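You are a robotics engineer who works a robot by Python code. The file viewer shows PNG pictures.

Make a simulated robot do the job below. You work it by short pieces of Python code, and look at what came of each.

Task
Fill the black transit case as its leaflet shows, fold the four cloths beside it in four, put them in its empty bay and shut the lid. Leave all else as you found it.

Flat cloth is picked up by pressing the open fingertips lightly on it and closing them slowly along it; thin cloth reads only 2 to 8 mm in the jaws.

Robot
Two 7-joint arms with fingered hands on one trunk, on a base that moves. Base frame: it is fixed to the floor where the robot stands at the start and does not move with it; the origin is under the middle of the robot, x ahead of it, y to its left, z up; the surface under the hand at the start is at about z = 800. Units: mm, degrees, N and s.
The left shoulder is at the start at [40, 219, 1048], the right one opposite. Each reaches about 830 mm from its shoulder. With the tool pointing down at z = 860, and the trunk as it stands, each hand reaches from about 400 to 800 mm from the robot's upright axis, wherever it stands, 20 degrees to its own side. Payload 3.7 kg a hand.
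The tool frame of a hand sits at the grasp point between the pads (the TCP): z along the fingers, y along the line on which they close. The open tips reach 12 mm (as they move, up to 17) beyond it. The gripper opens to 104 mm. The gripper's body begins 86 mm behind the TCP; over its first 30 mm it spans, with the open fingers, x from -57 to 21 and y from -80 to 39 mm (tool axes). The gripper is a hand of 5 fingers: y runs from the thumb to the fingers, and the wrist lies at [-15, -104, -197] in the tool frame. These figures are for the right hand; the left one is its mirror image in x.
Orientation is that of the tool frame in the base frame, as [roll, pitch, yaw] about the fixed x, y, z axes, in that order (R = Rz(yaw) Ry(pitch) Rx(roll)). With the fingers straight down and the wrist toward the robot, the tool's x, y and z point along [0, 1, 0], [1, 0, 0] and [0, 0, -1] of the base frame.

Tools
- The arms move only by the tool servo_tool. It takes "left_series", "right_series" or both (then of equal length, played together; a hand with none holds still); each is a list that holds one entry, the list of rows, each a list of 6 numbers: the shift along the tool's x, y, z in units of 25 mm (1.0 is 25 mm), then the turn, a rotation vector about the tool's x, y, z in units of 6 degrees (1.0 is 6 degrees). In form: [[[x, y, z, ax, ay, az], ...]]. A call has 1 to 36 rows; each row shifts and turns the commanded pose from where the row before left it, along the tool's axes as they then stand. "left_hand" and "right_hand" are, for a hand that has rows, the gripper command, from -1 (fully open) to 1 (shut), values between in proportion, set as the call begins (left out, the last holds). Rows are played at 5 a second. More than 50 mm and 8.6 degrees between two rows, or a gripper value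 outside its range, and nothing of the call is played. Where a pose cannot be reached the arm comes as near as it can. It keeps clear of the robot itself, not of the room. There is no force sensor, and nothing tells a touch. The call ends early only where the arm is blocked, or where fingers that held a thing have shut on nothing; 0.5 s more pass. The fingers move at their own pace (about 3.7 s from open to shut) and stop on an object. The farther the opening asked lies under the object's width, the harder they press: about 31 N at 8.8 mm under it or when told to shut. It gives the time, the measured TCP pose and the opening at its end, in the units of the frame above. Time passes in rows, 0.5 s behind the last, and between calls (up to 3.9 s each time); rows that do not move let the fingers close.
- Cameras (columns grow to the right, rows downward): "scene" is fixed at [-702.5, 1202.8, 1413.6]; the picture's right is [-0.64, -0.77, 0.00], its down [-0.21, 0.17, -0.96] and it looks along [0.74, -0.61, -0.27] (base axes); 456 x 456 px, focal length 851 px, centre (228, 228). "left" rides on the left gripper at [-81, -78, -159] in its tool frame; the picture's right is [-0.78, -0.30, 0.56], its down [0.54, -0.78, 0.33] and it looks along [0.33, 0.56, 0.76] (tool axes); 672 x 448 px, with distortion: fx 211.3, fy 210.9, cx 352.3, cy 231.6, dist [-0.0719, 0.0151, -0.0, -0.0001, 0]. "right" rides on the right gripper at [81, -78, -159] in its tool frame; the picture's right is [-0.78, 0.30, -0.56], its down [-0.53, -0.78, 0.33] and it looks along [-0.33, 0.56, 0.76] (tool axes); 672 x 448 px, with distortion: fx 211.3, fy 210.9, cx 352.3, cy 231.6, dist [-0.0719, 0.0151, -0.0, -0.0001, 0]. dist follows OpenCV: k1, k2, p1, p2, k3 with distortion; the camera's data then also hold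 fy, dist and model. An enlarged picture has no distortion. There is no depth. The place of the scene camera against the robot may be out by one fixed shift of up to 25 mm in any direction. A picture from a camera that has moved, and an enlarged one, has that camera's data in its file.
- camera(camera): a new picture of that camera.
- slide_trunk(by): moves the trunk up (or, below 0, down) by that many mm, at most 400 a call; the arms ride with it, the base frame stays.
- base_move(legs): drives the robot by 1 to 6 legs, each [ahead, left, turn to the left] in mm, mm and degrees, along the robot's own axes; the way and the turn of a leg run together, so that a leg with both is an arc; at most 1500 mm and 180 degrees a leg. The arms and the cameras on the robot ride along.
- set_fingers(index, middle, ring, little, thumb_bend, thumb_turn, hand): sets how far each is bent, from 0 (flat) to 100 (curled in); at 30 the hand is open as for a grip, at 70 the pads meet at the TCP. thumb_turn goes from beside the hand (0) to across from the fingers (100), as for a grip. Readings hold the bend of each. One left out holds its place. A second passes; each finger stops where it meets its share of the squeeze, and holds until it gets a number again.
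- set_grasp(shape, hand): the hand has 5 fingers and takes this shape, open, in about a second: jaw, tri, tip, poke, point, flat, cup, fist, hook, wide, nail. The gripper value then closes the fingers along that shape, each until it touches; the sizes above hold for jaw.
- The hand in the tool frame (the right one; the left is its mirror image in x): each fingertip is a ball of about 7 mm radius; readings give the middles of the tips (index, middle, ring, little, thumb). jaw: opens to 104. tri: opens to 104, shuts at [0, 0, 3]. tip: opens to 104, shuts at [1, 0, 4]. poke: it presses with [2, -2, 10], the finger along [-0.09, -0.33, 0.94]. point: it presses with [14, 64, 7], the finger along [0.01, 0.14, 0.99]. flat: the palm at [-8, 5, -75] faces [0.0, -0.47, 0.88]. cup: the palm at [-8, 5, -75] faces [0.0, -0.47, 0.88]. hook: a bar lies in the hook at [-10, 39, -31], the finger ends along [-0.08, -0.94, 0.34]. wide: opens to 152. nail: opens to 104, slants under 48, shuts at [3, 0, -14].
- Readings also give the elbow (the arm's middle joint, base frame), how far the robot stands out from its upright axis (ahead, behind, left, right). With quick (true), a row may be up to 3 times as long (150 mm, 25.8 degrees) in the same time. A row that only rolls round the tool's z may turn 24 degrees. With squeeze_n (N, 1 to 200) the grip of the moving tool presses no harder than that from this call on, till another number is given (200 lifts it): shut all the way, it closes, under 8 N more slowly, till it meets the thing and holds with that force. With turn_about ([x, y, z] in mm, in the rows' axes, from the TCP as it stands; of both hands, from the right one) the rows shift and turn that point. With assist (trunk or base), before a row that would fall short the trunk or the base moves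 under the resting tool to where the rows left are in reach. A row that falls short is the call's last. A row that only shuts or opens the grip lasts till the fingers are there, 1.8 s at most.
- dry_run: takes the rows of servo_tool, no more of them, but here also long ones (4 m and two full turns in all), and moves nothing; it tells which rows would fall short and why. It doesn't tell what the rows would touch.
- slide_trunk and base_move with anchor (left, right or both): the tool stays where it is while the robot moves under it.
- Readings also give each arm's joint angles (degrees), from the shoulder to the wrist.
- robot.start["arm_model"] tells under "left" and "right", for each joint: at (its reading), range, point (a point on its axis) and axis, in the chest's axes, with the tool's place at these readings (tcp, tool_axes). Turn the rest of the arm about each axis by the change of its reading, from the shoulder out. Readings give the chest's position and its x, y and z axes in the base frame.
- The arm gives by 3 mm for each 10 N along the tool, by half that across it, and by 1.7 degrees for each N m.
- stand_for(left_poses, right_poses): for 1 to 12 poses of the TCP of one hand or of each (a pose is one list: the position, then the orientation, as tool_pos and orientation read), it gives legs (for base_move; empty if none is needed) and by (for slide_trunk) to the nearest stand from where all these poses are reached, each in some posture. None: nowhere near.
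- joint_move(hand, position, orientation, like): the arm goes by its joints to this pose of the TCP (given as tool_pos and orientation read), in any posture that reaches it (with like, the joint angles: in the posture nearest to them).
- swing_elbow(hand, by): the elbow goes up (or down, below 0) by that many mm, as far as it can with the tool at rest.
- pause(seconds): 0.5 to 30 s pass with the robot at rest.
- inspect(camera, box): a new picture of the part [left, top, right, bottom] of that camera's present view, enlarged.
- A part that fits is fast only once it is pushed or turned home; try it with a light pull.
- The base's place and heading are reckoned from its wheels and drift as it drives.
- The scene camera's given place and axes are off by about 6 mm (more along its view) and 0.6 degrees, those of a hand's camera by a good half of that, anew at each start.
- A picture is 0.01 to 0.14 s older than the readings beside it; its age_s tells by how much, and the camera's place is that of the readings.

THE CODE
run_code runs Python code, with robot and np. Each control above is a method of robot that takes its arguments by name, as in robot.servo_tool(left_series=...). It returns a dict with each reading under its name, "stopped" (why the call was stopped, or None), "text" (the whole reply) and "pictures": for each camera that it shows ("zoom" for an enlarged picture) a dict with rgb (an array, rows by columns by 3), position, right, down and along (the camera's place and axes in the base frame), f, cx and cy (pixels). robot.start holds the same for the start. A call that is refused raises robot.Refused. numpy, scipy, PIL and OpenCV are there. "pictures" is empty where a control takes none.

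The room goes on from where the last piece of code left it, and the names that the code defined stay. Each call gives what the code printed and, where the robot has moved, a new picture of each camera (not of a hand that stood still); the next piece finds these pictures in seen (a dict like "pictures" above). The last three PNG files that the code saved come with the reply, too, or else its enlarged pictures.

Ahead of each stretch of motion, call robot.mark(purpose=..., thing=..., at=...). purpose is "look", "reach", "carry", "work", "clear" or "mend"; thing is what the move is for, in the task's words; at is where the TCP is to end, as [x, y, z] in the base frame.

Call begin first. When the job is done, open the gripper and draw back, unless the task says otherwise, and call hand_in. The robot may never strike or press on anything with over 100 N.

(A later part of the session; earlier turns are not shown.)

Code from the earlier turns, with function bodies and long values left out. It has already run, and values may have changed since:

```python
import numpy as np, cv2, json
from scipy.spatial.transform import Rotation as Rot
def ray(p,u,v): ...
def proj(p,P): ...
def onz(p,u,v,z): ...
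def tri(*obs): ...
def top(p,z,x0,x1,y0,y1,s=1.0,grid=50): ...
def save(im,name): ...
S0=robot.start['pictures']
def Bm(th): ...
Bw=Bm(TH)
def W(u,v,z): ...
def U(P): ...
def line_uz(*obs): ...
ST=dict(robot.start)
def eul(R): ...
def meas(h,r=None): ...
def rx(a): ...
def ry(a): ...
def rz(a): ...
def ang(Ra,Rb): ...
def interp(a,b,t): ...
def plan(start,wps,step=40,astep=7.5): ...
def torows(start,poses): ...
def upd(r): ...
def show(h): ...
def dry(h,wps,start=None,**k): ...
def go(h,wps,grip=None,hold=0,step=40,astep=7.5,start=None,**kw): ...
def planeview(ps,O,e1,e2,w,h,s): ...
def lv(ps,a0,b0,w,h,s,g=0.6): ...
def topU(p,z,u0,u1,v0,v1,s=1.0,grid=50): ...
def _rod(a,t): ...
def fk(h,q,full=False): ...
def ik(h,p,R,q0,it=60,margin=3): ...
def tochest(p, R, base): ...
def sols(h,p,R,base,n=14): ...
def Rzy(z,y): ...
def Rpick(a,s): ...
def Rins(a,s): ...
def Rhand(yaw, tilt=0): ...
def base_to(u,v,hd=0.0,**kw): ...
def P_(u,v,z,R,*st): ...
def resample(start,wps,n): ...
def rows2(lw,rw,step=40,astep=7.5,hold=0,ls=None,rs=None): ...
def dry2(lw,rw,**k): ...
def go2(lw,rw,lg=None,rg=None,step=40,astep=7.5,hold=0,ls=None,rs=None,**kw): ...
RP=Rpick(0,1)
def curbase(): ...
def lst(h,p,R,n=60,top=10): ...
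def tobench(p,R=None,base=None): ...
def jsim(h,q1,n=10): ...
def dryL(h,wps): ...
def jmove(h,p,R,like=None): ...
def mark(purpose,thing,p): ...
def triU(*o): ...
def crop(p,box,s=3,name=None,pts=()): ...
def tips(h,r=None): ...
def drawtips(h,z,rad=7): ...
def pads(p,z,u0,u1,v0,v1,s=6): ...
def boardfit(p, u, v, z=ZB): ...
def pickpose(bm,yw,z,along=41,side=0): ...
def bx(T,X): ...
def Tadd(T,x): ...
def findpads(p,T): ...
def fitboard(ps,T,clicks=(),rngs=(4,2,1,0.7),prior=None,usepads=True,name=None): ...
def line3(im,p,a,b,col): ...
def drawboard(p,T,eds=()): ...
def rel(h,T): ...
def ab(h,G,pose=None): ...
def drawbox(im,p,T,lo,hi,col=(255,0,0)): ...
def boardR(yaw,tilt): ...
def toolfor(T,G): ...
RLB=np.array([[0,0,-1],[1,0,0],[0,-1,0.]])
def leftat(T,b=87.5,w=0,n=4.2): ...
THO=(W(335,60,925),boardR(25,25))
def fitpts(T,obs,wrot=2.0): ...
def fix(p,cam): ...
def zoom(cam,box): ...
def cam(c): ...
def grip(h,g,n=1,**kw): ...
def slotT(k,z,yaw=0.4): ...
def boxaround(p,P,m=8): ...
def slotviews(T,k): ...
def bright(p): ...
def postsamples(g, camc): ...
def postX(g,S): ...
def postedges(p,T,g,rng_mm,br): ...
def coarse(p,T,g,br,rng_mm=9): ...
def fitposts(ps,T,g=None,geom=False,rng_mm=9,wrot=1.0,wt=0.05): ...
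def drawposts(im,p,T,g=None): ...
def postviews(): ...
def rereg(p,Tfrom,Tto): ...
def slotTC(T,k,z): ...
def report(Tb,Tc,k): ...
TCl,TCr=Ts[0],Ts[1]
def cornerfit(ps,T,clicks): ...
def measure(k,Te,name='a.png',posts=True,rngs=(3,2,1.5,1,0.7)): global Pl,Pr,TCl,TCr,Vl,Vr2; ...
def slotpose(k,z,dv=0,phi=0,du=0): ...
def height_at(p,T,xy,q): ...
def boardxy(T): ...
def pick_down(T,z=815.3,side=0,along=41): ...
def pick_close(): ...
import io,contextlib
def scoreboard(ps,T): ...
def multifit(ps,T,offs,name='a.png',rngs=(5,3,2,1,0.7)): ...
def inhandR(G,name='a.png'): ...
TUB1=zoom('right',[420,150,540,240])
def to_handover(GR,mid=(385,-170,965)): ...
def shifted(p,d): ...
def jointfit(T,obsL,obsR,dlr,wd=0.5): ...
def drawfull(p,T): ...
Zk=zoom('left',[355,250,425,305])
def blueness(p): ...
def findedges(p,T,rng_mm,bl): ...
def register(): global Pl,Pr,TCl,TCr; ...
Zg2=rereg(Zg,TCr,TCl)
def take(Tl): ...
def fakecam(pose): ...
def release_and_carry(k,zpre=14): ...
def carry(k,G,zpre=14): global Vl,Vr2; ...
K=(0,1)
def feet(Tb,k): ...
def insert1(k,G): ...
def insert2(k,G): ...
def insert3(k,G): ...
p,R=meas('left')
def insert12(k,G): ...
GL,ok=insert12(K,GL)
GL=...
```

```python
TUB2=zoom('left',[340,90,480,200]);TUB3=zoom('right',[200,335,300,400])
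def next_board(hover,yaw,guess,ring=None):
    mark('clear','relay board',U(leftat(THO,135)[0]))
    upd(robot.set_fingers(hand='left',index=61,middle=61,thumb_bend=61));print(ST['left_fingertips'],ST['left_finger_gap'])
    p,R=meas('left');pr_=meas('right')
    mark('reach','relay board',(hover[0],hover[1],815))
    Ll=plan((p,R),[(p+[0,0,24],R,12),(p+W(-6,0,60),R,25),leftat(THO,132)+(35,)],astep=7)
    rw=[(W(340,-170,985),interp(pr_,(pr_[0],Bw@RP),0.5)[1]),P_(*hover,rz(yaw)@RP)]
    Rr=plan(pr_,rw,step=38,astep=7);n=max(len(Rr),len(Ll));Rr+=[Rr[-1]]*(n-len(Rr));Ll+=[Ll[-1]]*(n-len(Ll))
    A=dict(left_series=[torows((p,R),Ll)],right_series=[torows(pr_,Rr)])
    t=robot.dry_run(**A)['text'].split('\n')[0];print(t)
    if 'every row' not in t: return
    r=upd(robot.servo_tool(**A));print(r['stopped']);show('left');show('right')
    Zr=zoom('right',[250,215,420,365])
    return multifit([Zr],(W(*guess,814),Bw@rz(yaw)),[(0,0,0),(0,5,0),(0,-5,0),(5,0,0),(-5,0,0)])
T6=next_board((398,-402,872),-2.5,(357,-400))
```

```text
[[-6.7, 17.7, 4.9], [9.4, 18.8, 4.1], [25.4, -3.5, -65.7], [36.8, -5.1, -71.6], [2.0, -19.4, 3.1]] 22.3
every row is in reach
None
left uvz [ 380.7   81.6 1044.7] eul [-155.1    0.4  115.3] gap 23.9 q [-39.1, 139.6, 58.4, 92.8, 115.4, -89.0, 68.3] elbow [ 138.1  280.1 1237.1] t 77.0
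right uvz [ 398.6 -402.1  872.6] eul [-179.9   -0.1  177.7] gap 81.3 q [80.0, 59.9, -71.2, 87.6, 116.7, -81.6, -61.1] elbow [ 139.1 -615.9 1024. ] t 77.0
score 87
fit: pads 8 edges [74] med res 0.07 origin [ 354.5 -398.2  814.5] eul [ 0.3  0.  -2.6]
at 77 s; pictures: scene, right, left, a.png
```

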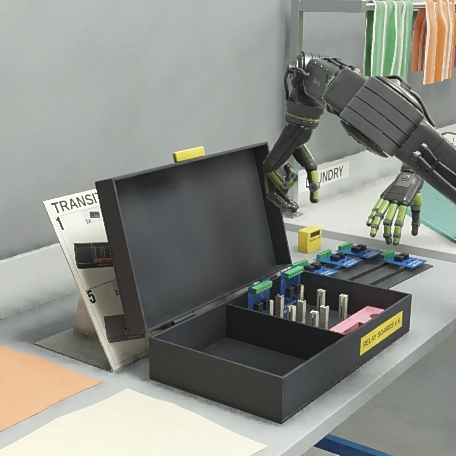

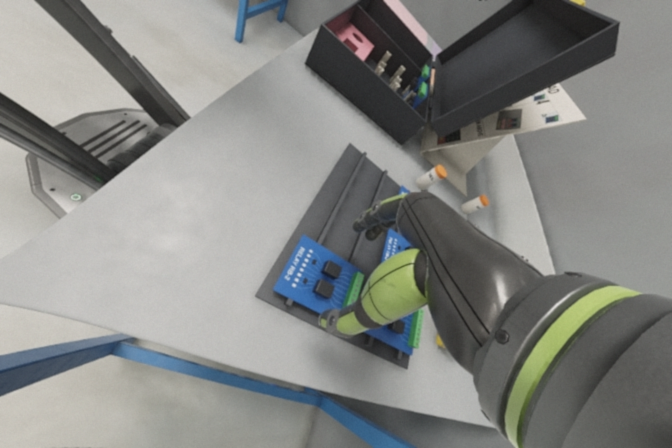

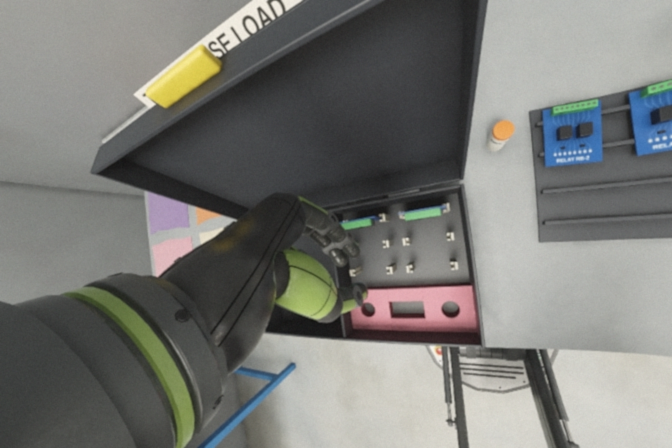

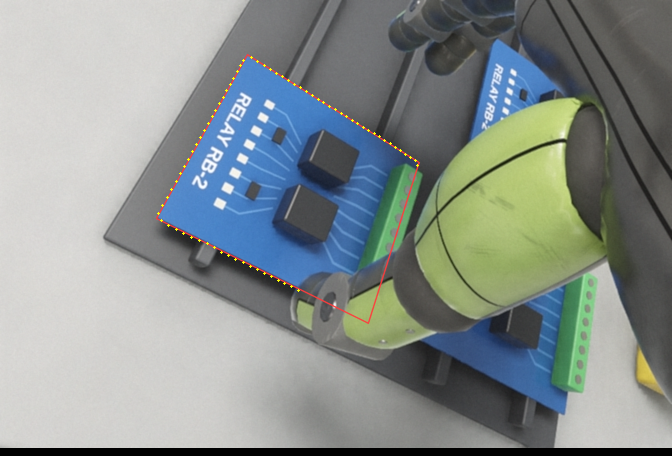

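```python
TUB4=zoom('right',[405,150,505,225])
pick_down(T6,z=815.8,along=43)
GR0=(np.array([44.5,2.5,-2.5]),Rot.from_euler('xyz',[-170,0,-179.5],degrees=True).as_matrix())
Tg,GR=pick_close()
```

```text
right uvz [ 396.5 -400.2  814.8] eul [-179.9   -0.2  177.2] gap 81.3 q [74.7, 60.4, -74.6, 88.3, 115.4, -74.5, -64.8] elbow [ 134.8 -617.1 1006.8] t 78.4
  err [-1. -0. -1.] 0.3
score 79
fit: pads 8 edges [63] med res 0.09 origin [ 353.2 -399.   819.3] eul [ 8.9 -0.2 -3.5]
in right [43.4 -0.9 -3.6] [-171.     0.3 -179.3] [[7.1, 33.0, 5.9], [-12.2, 28.3, 2.9], [-31.4, 89.4, -15.4], [-50.6, 73.5, -32.7], [4.5, -42.9, 5.0]] 60.5
at 80 s; pictures: scene, right, a.png
```

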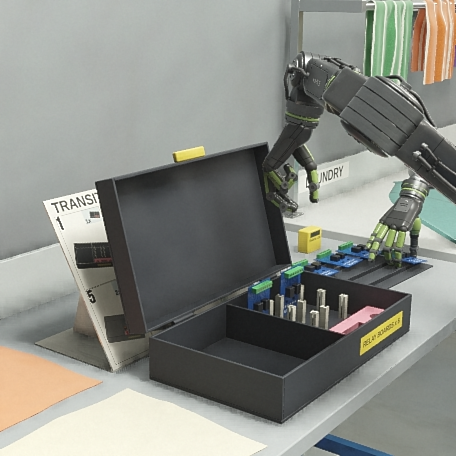

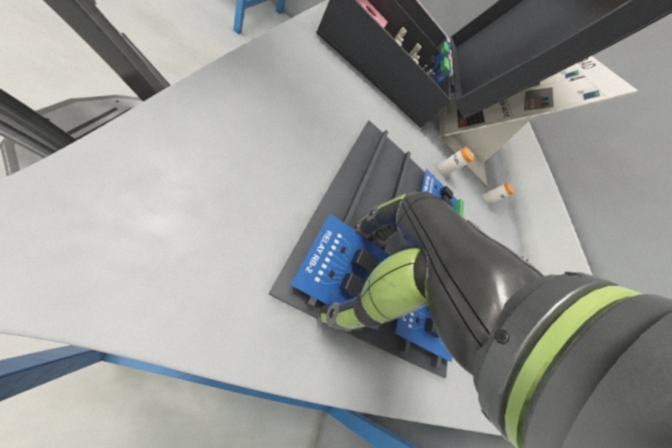

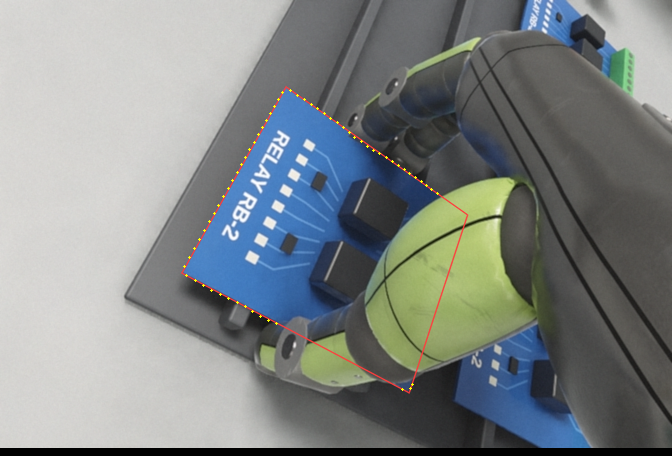

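```python
def to_handover(GR,mid=(375,-190,965),pre=None):
    pr=toolfor(THO,GR);p,R=meas('right')
    mark('carry','relay board',U(pr[0]))
    m=(W(*mid),interp((p,R),pr,0.4)[1])
    wps=([] if pre=='skip' else [(p+[0,0,28],R,10)])+[m+(35,),pr+(30,)]
    go('right',wps,astep=7)
    return fit_handover(GR)
def fit_handover(GR):
    global Zg2,Zk
    register()
    Zg=zoom('right',[270,180,430,350]);Zg2=rereg(Zg,TCr,TCl);Zk=zoom('left',[345,240,435,315])
    T=ab('right',GR);D=TCl[1]@TCr[1].T;T=(TCl[0]+D@(T[0]-TCr[0]),D@T[1])
    best=(-1,None)
    for pit in (0,4,8,-4):
        for o in (0,3,6,-3):
            Rn=T[1]@ry(-pit);T0=(bx(T,[43,o,0])-Rn@[43,0,0],Rn)
            with contextlib.redirect_stdout(io.StringIO()):
                try: t=fitboard([Zk,Zg2],T0,rngs=(4,2.5,1.5,0.8))
                except Exception: continue
            s=scoreboard([Zk,Zg2],t)
            if s>best[0]: best=(s,t)
    print('score',best[0]);T=fitboard([Zk,Zg2],best[1],rngs=(1,0.7))
    save(np.hstack([drawfull(Zk,T),drawfull(Zg2,T)]),'a.png');print(ST['right_fingertips']);return T
Tl=to_handover(GR)
```

```text
right uvz [355.1  70.2 962.6] eul [-170.1   64.7 -154.2] gap 59.1 q [88.5, 4.9, -84.6, 112.6, 31.3, -57.9, -10.1] elbow [ 284.8 -358.6 1039.9] t 84.7
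  err [ 0.6  0.2 -0. ] 0.3
posts: n 81 origin [391.3  77.7 849. ] eul [-0.1 -0.4  0.6]
med 0.08
posts: n 42 origin [391.   76.8 852.7] eul [-0.1 -0.7  1. ]
med 0.06
score 145
fit: pads 11 edges [75, 48] med res 0.14 origin [337.4  61.6 921.6] eul [  1.2 -63.4  25.5]
[[7.0, 30.5, 5.3], [-12.2, 28.3, 2.9], [-31.4, 89.4, -15.4], [-50.6, 73.5, -32.7], [4.4, -43.3, 4.0]]
at 85 s; pictures: scene, right, a.png
```

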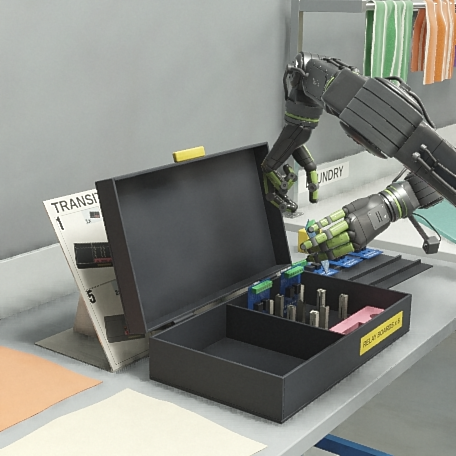

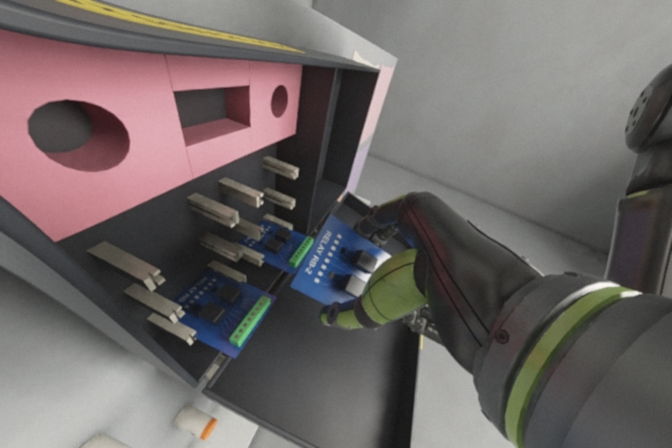

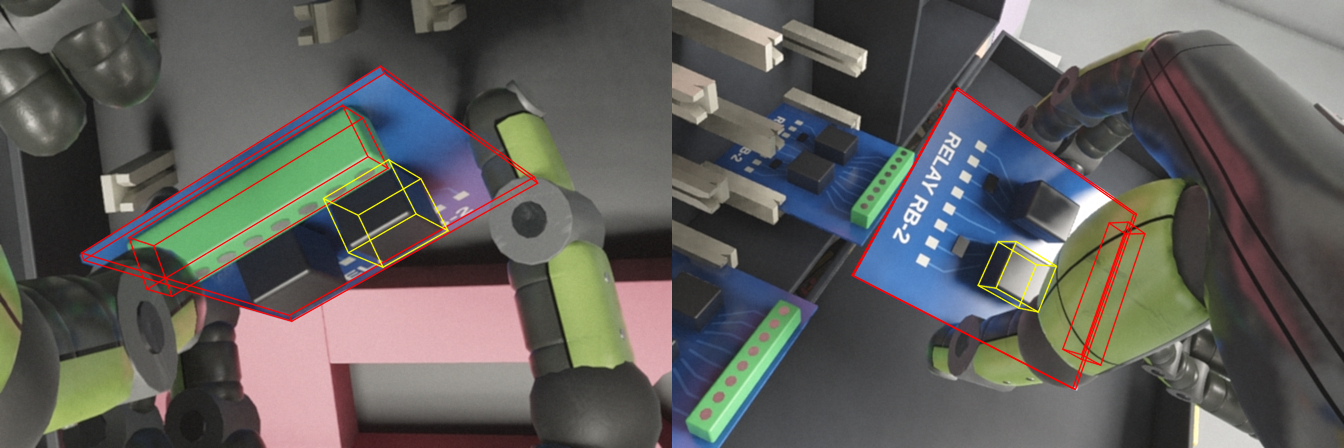

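```python
def take(Tl):
    tg=leftat(Tl,86.8,0,4.2);mark('reach','relay board',U(tg[0]))
    go('left',[leftat(Tl,108,0,4.2)+(15,),tg+(10,)],astep=5,squeeze_n=9)
    upd(robot.set_fingers(hand='left',index=70,middle=70,thumb_bend=70));print(ST['left_fingertips'],ST['left_bend'],ST['left_finger_gap'])
    Zi=zoom('left',[310,215,420,330]);c=proj(S0['scene'],tg[0]);Q=zoom('scene',[c[0]-38,c[1]-30,c[0]+38,c[1]+46])
    save(Zi['rgb'],'a.png');save(Q['rgb'],'b.png')
take(Tl)
```

```text
left uvz [ 368.9   75.5 1001.4] eul [-153.3   -0.4  116.5] gap 23.9 q [-42.2, 138.3, 57.6, 99.0, 113.6, -85.7, 73.9] elbow [ 144.3  285.5 1224. ] t 86.6
  err [-0.3 -1.2  0.3] 0.2
[[-7.5, 14.4, 5.1], [11.7, 14.2, 5.7], [25.4, -3.5, -65.7], [36.8, -5.1, -71.6], [2.0, -9.7, 3.6]] [63.0, 64.0, 100.0, 100.0, 70.0, 100.0] 10.4
at 88 s; pictures: scene, left, a.png, b.png
```

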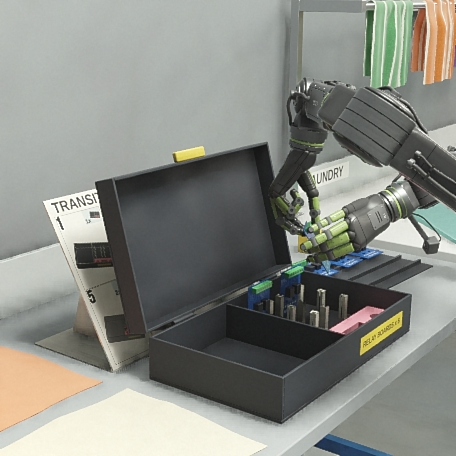

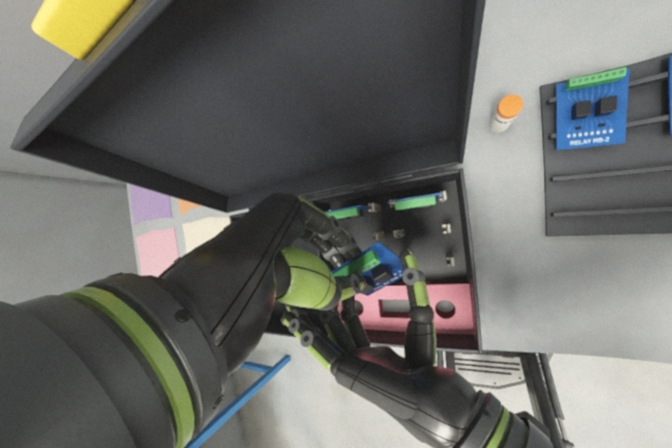

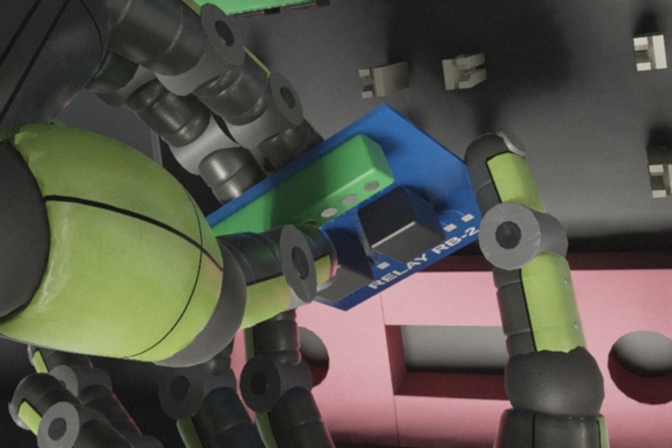

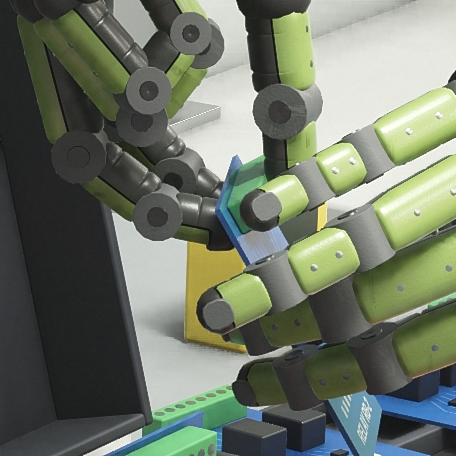

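```python
K=(1,0);GL0=(np.array([0,3.0,87.3]),rx(4)@RLB.T)
GL=release_and_carry(K)
```

```text
[[-6.0, 14.4, 4.6], [10.0, 14.4, 6.3], [25.4, -3.5, -65.7], [36.8, -5.1, -71.6], [2.2, -8.6, 3.0]] [[6.4, 49.0, 3.9], [-11.4, 49.6, 4.5], [-31.4, 89.4, -15.4], [-50.6, 73.5, -32.7], [2.9, -48.0, 1.6]]
score 108
fit: pads 8 edges [51, 40] med res 0.16 origin [331.9  55.5 924.2] eul [ -1.1 -53.9  29.6]
in left [-2.  -2.9 87.7] [ 9.4 -2.1 -1.5]
at 89 s; pictures: scene, right, c.png
```

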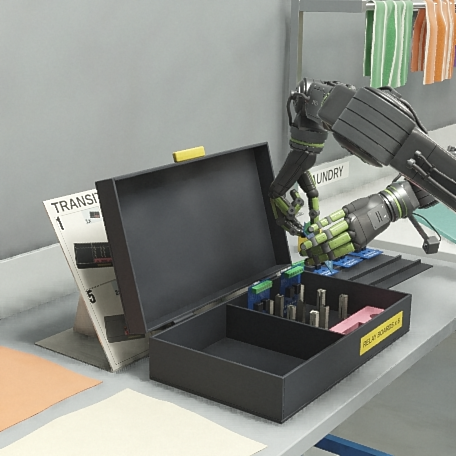

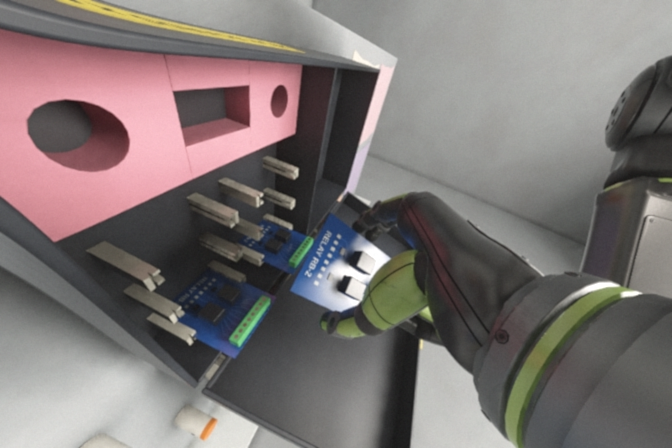

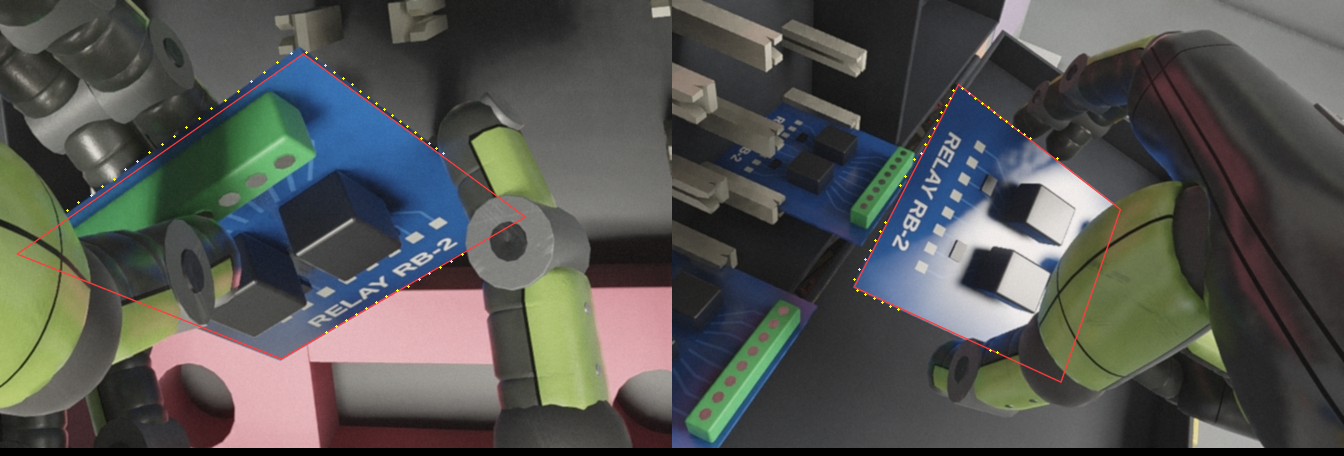

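```python
GL=carry(K,GL,zpre=12)
```

```text
every row is in reach
None
left uvz [377.8 126.  947.1] eul [170.3  -5.1  89.6] gap 10.1 q [-38.4, 116.2, 49.1, 132.2, 63.9, -65.5, 70.5] elbow [  76.5  365.  1161.1] t 92.5
right uvz [290.5 -45.1 987.9] eul [-175.4   55.3 -161.3] gap 82.7 q [92.3, 21.9, -75.2, 135.4, 49.0, -67.8, -4.8] elbow [ 267.5 -452.  1065.1] t 92.5
posts: n 59 origin [388.9  76.1 850.7] eul [-0.2 -0.2  0.1]
med 0.04
posts: n 42 origin [390.3  77.9 853.1] eul [ 0.1 -0.5  1. ]
med 0.06
score 162
fit: pads 11 edges [69, 70] med res 0.09 origin [387.  131.6 861.2] eul [ 81.  -87.4 -79.5]
foot L [-1.8  1.4 12.3] foot R [-0.1  1.5  9. ] top [  0.1  -2.8 100.5]
in left [-2.  -5.5 86.4] [10.3 -2.2 -2.3] [[-6.0, 14.4, 4.6], [10.0, 14.4, 6.3], [25.4, -3.5, -65.7], [36.8, -5.1, -71.6], [2.2, -8.6, 3.0]]
at 92 s; pictures: scene, right, left, a.png
```

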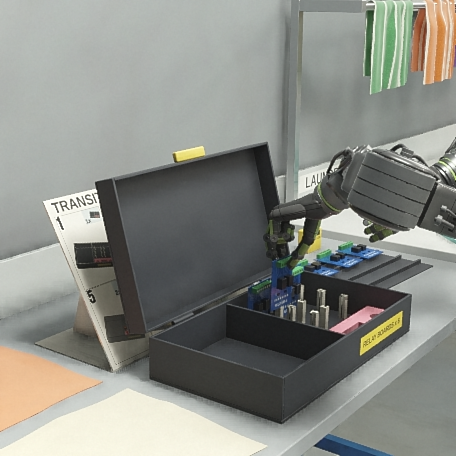

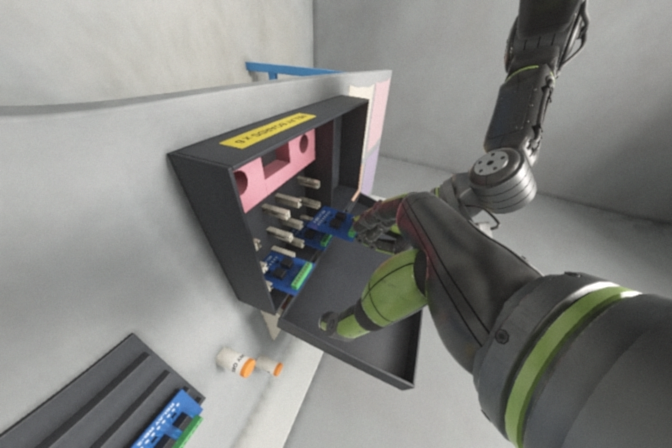

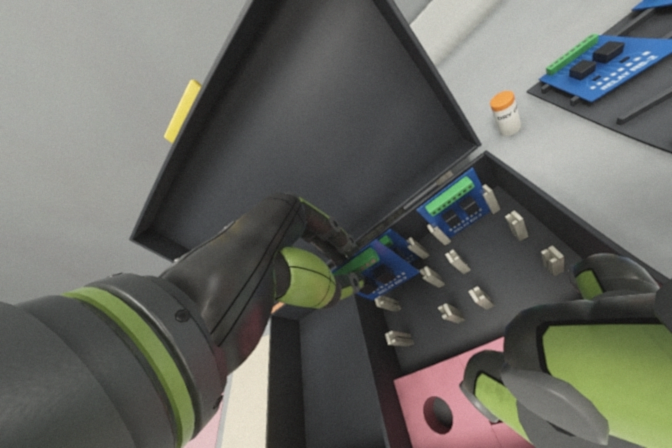

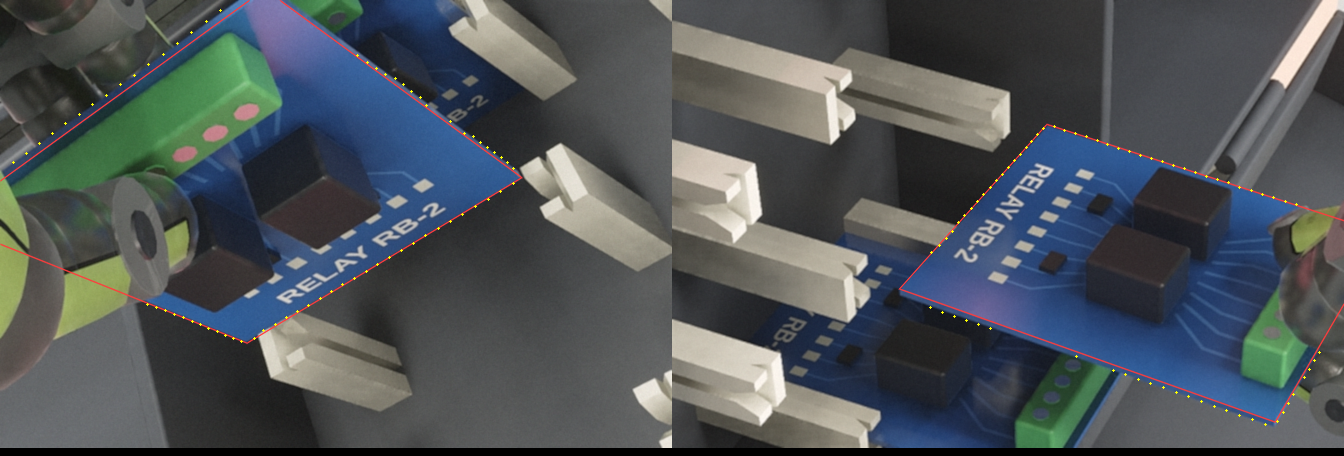

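```python
pr=meas('right');VIEWP=(W(290,-135,985),interp(pr,(pr[0],Bw@RP),0.06)[1])
mark('carry','relay board',U(toolfor(slotpose(K,3.2,1.0,-3),GL)[0]))
r=go2([toolfor(slotpose(K,3.2,1.0,-3),GL)],[VIEWP],step=30)
Tb,GL=measure(K,ab('left',GL))
```

```text
left uvz [377.8 125.3 940.7] eul [169.7  -5.6  88.3] gap 10.1 q [-39.1, 115.6, 48.3, 132.8, 61.8, -64.3, 70.2] elbow [  76.4  367.4 1156. ] t 93.6
  err [ 0.  -0.   1.2] 0.2
right uvz [ 289.  -136.4  985.3] eul [-176.9   52.2 -163.3] gap 82.7 q [91.3, 43.1, -70.7, 143.2, 62.6, -59.8, -13.7] elbow [ 210.2 -554.3 1060. ] t 93.6
  err [-1.  -1.4  0.3] 0.2
posts: n 64 origin [389.1  76.2 850.5] eul [-0.1  0.1  0.1]
med 0.09
posts: n 45 origin [390.2  78.6 853.6] eul [-0.3 -0.6  0.8]
med 0.09
fit: pads 11 edges [57, 52] med res 0.14 origin [388.6 131.4 854.2] eul [ 91.5 -86.2 -90.9]
foot L [0.1 1.2 6.3] foot R [0.6 1.4 1.5] top [ 0.  -5.  93.7]
in hand [-2.  -5.1 87.2] [10.4 -1.3 -2.5]
at 94 s; pictures: scene, right, left, a.png
```

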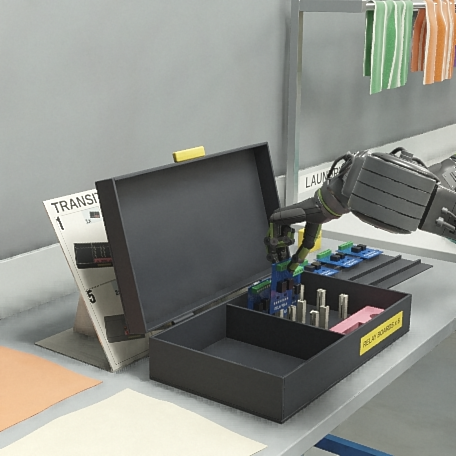

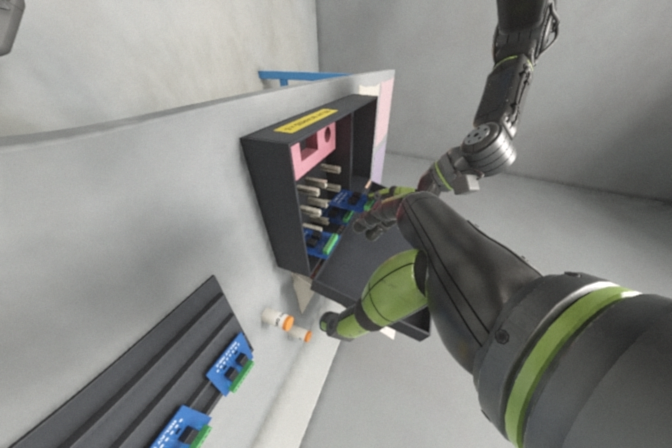

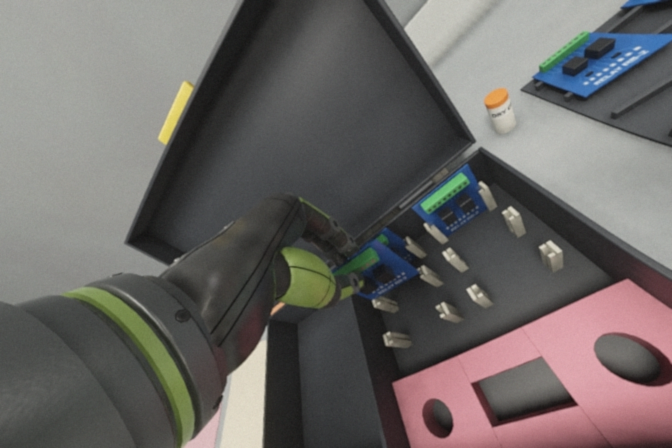

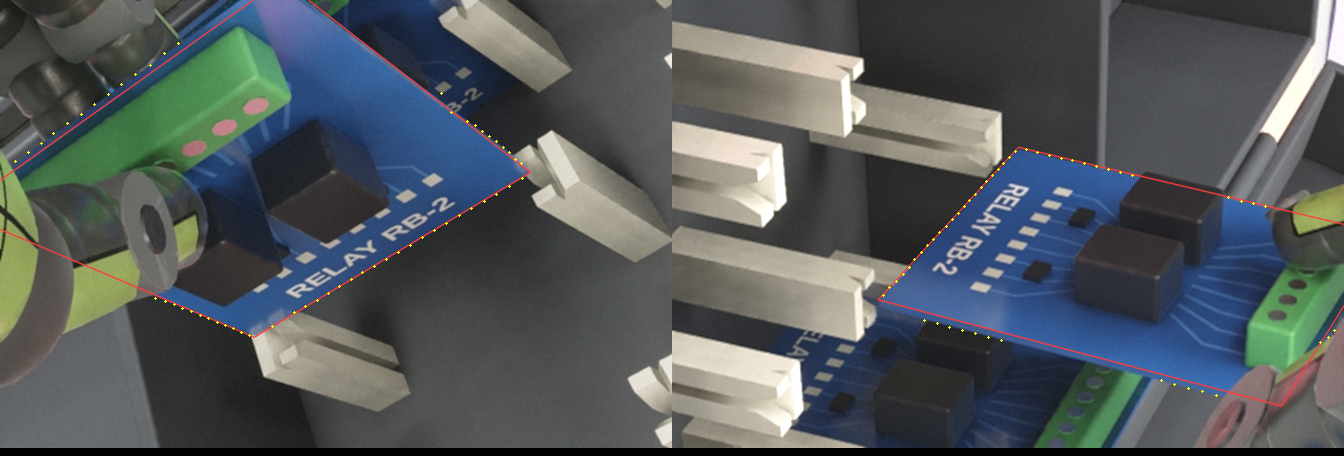

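```python
GL,ok=insert12(K,GL)
if ok: GL=insert3(K,GL)
```

```text
left uvz [377.6 130.6 924.6] eul [169.6  -1.8  87.8] gap 10.1 q [-40.5, 111.4, 46.7, 133.0, 59.5, -60.4, 69.7] elbow [  65.5  378.4 1137.1] t 95.5
  err [-0.1  0.7 -0.5] 0.3
posts: n 61 origin [388.9  76.  850.6] eul [-0.2  0.1  0.1]
med 0.07
posts: n 45 origin [389.5  77.9 853.7] eul [-0.3 -0.5  0.9]
med 0.05
fit: pads 9 edges [44, 56] med res 0.14 origin [387.6 129.3 838.9] eul [-79.  -89.5  79. ]
foot L [ -0.4  -0.6 -11.6] foot R [ -0.5  -0.6 -11.3] top [-0.4 -0.2 78.5]
in hand [-3.6 -5.6 86. ] [10.6 -1.8 -2.6]
ok True
left uvz [377.4 129.8 890.9] eul [169.5  -1.9  87.9] gap 9.9 q [-46.2, 111.2, 45.0, 134.0, 51.1, -58.4, 74.5] elbow [  72.9  378.6 1125.9] t 97.1
  err [-0.6 -0.9  2.3] 0.2
posts: n 62 origin [388.5  76.2 850.2] eul [-0.3  0.1  0.1]
med 0.09
posts: n 37 origin [389.8  78.1 853.5] eul [-0.3 -0.5  0.9]
med 0.08
fit: pads 1 edges [45, 35] med res 0.11 origin [387.5 131.  805. ] eul [ 21.8 -89.3 -21.2]
foot L [ -0.4   1.  -44.6] foot R [  0.2   1.  -45.2] top [ 0.8  0.2 45.1]
in hand [-1.3 -5.8 86.3] [11.2 -1.1 -3. ]
at 97 s; pictures: scene, left, a.png
```

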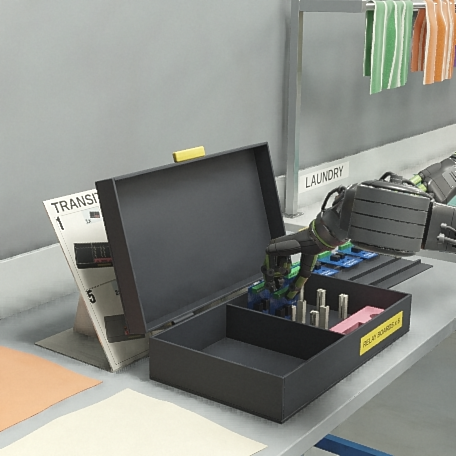

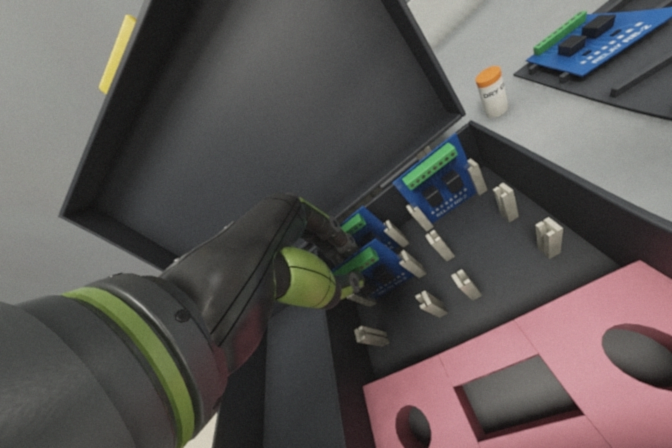

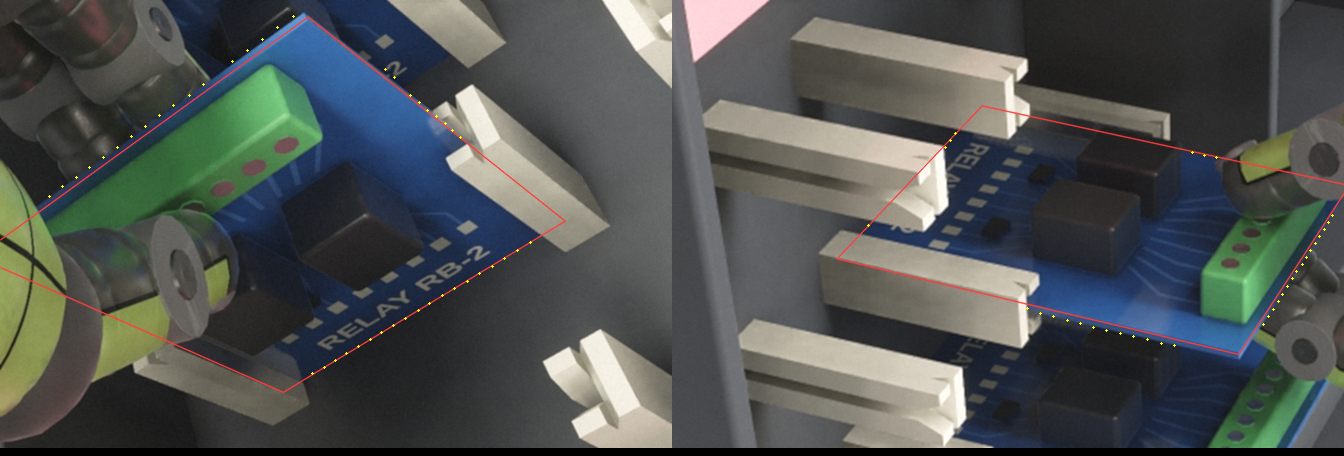

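```python
def orange(p,minarea=150):
    im=p['rgb'].astype(float);m=((im[...,0]>1.25*im[...,1])&(im[...,1]>1.25*im[...,2])&(im[...,0]>110)).astype(np.uint8)
    m=cv2.morphologyEx(m,cv2.MORPH_OPEN,np.ones((3,3),np.uint8))
    n,lab,st,ce=cv2.connectedComponentsWithStats(m);return [(c,s[4]) for c,s in zip(ce[1:],st[1:]) if s[4]>minarea]
def nearest_cap(p,P):
    q=proj(p,W(*P));o=orange(p);return min(o,key=lambda t:np.linalg.norm(t[0]-q))[0]
for nm,g in (('A',(538,-107,855)),('B',(715,-60,855))):
    print(nm,triU(*[(p,*nearest_cap(p,g)) for p in (TUB1,TUB2,TUB3,TUB4)]),'right only',triU(*[(p,*nearest_cap(p,g)) for p in (TUB1,TUB3,TUB4)]))
def drawcyl(im,p,c,r,z0,z1,col=(255,0,0)):
    for z in (z0,z1):
        t=np.linspace(0,2*np.pi,30);q=proj(p,np.array([W(c[0]+r*np.cos(a),c[1]+r*np.sin(a),z) for a in t]));cv2.polylines(im,[np.round(q*8).astype(np.int32)],True,col,1,cv2.LINE_AA,3)
    return im
TA=triU(*[(p,*nearest_cap(p,(538,-107,855))) for p in (TUB1,TUB3,TUB4)])[0];TB=triU(*[(p,*nearest_cap(p,(715,-60,855))) for p in (TUB1,TUB3,TUB4)])[0]
ims=[]
for p in (TUB1,TUB4):
    im=p['rgb'].copy()
    for t in (TA,TB): drawcyl(im,p,t,12,802,t[2]+4)
    ims.append(im)
save(np.hstack(ims),'a.png')
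```

```text
A (array([ 540.2, -108.8,  852.7]), [1.4, 1.7, 3.9, 1.2]) right only (array([ 541.7, -107.9,  852.5]), [1.7, 3.3, 1.7])
B (array([702.4, -63.2, 854.3]), [1.2, 3.0, 4.5, 0.9]) right only (array([706.7, -60.5, 853.9]), [1.5, 3.1, 1.7])
at 97 s; pictures: a.png
```

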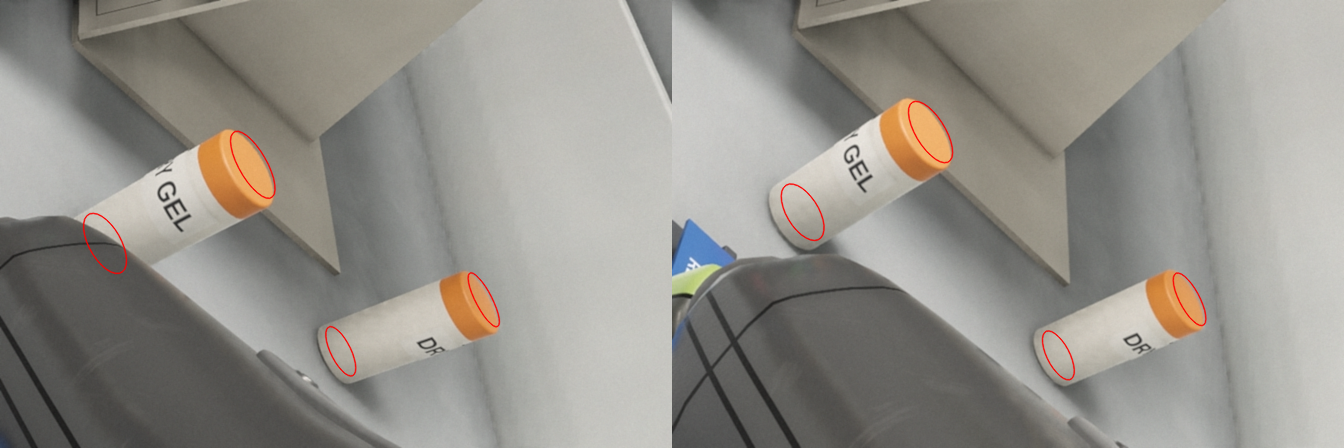

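```python
mark('reach','relay board',(519,-210,815))
upd(robot.set_fingers(hand='right',index=38,middle=38,ring=21,little=14));print(ST['right_fingertips'])
def next_board(hover,yaw,guess,via=(380,-200,975)):
    mark('clear','relay board',U(leftat(THO,135)[0]))
    upd(robot.set_fingers(hand='left',index=60,middle=60,thumb_bend=61));print(ST['left_fingertips'],ST['left_finger_gap'])
    p,R=meas('left');pr_=meas('right')
    mark('reach','relay board',(hover[0],hover[1],815))
    Ll=plan((p,R),[(p+[0,0,24],R,12),(p+W(0,0,60),R,25),leftat(THO,132)+(35,)],astep=7)
    rw=[(W(*via),interp(pr_,(pr_[0],Bw@RP),0.5)[1]),P_(*hover,rz(yaw)@RP)]
    Rr=plan(pr_,rw,step=38,astep=7);n=max(len(Rr),len(Ll));Rr+=[Rr[-1]]*(n-len(Rr));Ll+=[Ll[-1]]*(n-len(Ll))
    A=dict(left_series=[torows((p,R),Ll)],right_series=[torows(pr_,Rr)])
    t=robot.dry_run(**A)['text'].split('\n')[0];print(t)
    if 'every row' not in t: return
    r=upd(robot.servo_tool(**A));print(r['stopped']);show('left');show('right')
    Zr=zoom('right',[250,215,420,365])
    return multifit([Zr],(W(*guess,814),Bw@rz(yaw)),[(0,0,0),(0,5,0),(0,-5,0),(5,0,0),(-5,0,0)])
T1=next_board((519,-212,878),-5.3,(478.7,-206))
```

```text
[[6.1, 48.1, 3.7], [-11.0, 48.6, 4.3], [-29.7, 71.7, -4.2], [-47.8, 68.5, -26.4], [3.1, -47.7, 3.0]]
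[[-6.5, 21.7, 5.2], [10.9, 20.9, 4.8], [25.4, -3.5, -65.7], [36.8, -5.1, -71.6], [3.2, -19.2, 2.8]] 26.5
every row is in reach
None
left uvz [ 382.2   81.7 1045.3] eul [-154.9   -0.2  115. ] gap 27.4 q [-38.5, 140.7, 57.2, 92.1, 116.3, -88.8, 67.5] elbow [ 139.   275.5 1241.2] t 102.3
right uvz [ 519.8 -212.2  878.3] eul [179.7   0.1 174.8] gap 81.5 q [85.8, 22.7, -74.1, 56.4, 108.4, -76.7, -53.9] elbow [ 266.4 -456.1 1031.1] t 102.3
score 89
fit: pads 8 edges [75] med res 0.06 origin [ 478.2 -208.1  814.5] eul [ 0.3 -0.6 -5.6]
at 102 s; pictures: scene, right, left, a.png
```

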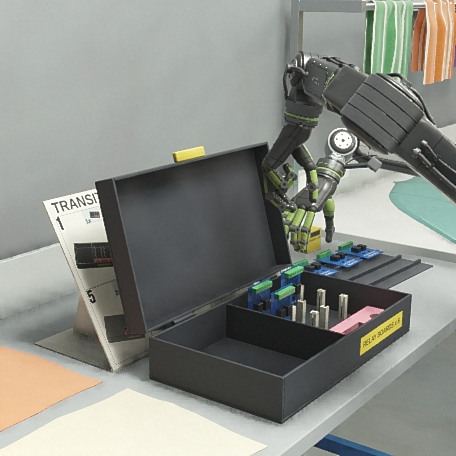

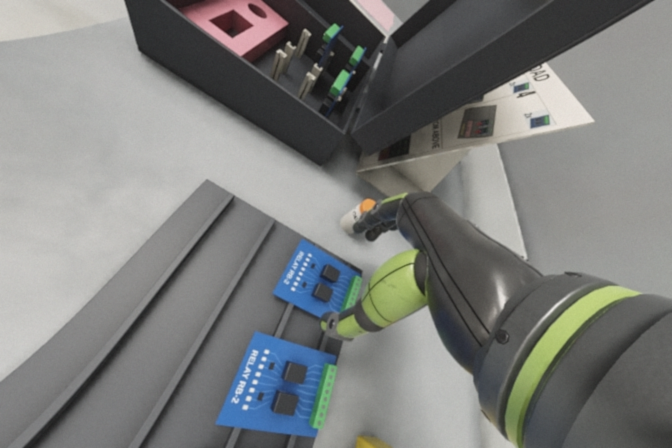

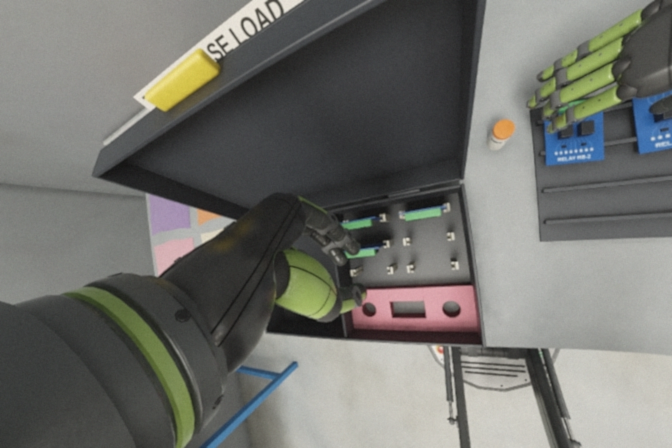

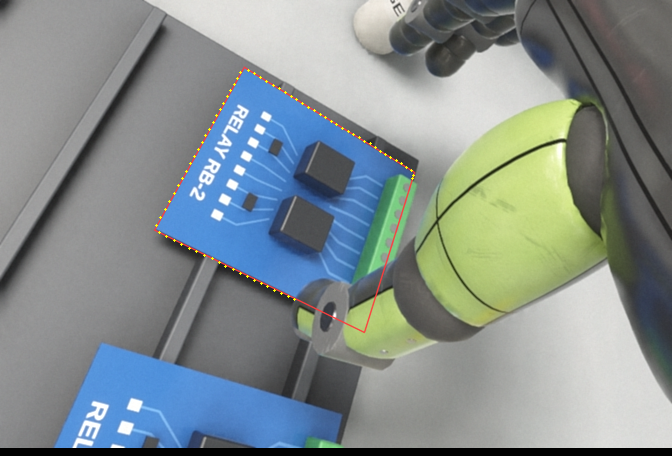

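```python
pick_down(T1,z=816.0,along=41)
GR0=(np.array([42.5,1.5,-2.5]),Rot.from_euler('xyz',[-170,0,-179.5],degrees=True).as_matrix())
Tg,GR=pick_close()
```

```text
right uvz [ 518.6 -212.6  816.3] eul [-179.9   -0.2  174.3] gap 81.5 q [80.6, 22.9, -76.6, 56.5, 107.6, -71.3, -56.5] elbow [ 263.3 -456.3 1003. ] t 104.0
  err [-0.4 -0.4  0.3] 0.2
score 80
fit: pads 8 edges [64] med res 0.08 origin [ 477.1 -206.5  813.4] eul [ 1.4 -0.8 -7.6]
in right [41.5  2.   3.7] [-178.5    1.  -178.1] [[7.4, 39.0, 4.7], [-12.4, 39.1, 3.5], [-28.9, 72.2, -5.0], [-47.8, 68.5, -26.4], [5.3, -40.5, 4.6]] 65.0
at 105 s; pictures: scene, right, a.png
```

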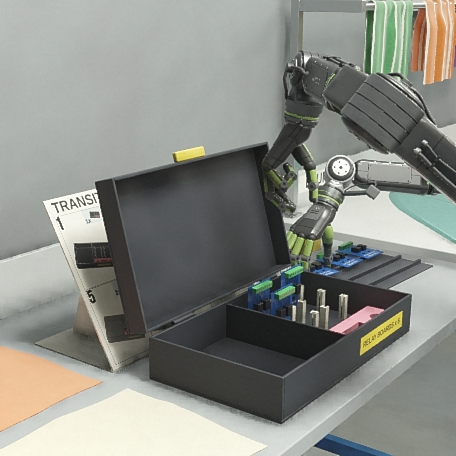

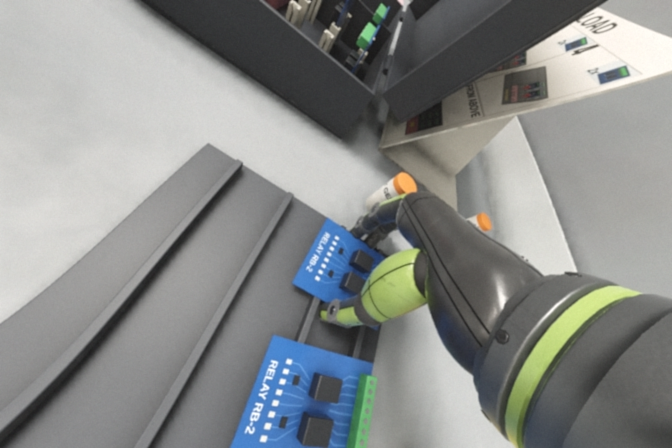

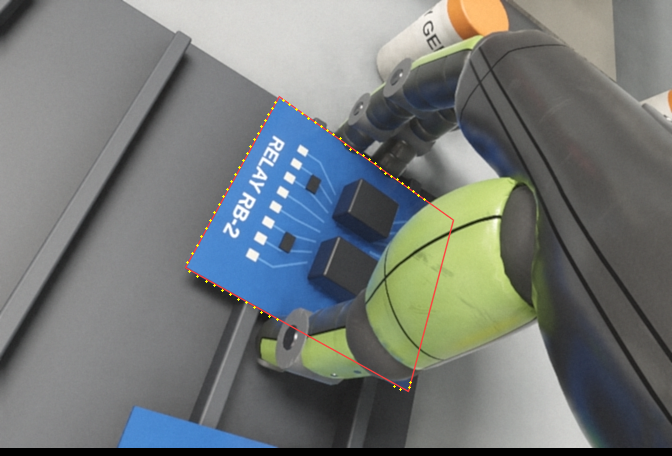

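```python
p,R=meas('right');mark('carry','relay board',U(toolfor(THO,GR)[0]))
go('right',[(p+[0,0,22],R,9)])
Tg,GR=inhandR(GR)
```

```text
right uvz [ 518.7 -212.5  838.4] eul [-179.9   -0.3  174.3] gap 64.7 q [82.5, 22.9, -75.7, 56.7, 107.8, -73.3, -55.2] elbow [ 264.5 -456.6 1013. ] t 106.2
  err [ 0.4  0.1 -0.5] 0.1
score 79
fit: pads 8 edges [63] med res 0.08 origin [ 478.3 -205.7  838.7] eul [ 1.6  5.8 -7.4]
in right [40.8  2.7 -0.1] [-178.3   -5.5 -178.3] [[7.3, 40.1, 4.2], [-12.4, 39.5, 3.8], [-28.9, 72.2, -5.0], [-47.8, 68.5, -26.4], [3.1, -40.1, 5.6]] 64.7
at 106 s; pictures: scene, right, a.png
```

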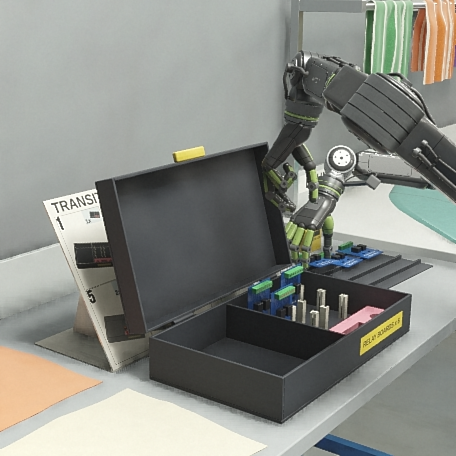

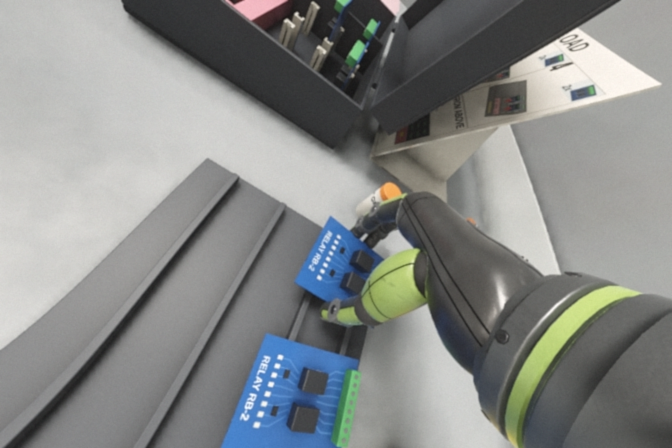

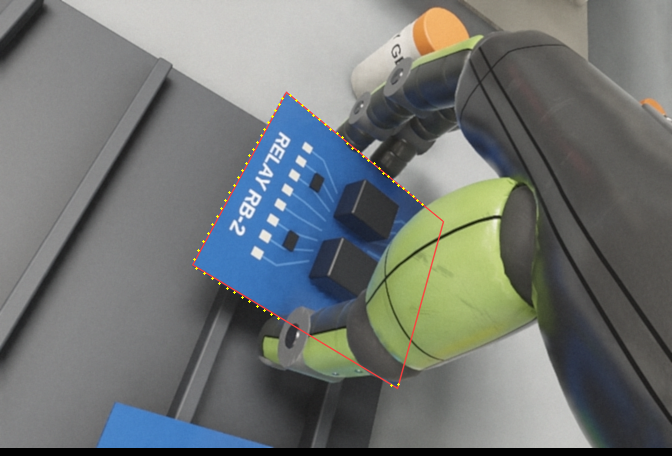

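```python
pr=toolfor(THO,GR);p,R=meas('right')
go('right',[(p+W(-15,0,50),interp((p,R),pr,0.1)[1],20),(W(390,-170,965),interp((p,R),pr,0.5)[1],35),pr+(30,)],astep=7)
Tl=fit_handover(GR)
```

```text
right uvz [346.9  65.3 961.4] eul [-172.1   70.6 -148.5] gap 64.7 q [79.4, 9.5, -81.2, 116.7, 25.9, -51.0, -20.2] elbow [ 278.  -384.6  992.9] t 110.0
  err [-1.1  0.8 -2.2] 0.4
posts: n 81 origin [391.2  77.9 849.3] eul [-0.5 -0.4  0.6]
med 0.09
posts: n 35 origin [390.4  77.1 852.3] eul [-0.2 -0.6  0.9]
med 0.08
score 125
fit: pads 10 edges [55, 51] med res 0.14 origin [336.3  63.3 919.1] eul [ -0.4 -66.   25.7]
[[7.3, 40.1, 4.2], [-12.4, 39.5, 3.8], [-28.9, 72.2, -5.0], [-47.8, 68.5, -26.4], [3.1, -40.1, 5.6]]
at 110 s; pictures: scene, right, a.png
```

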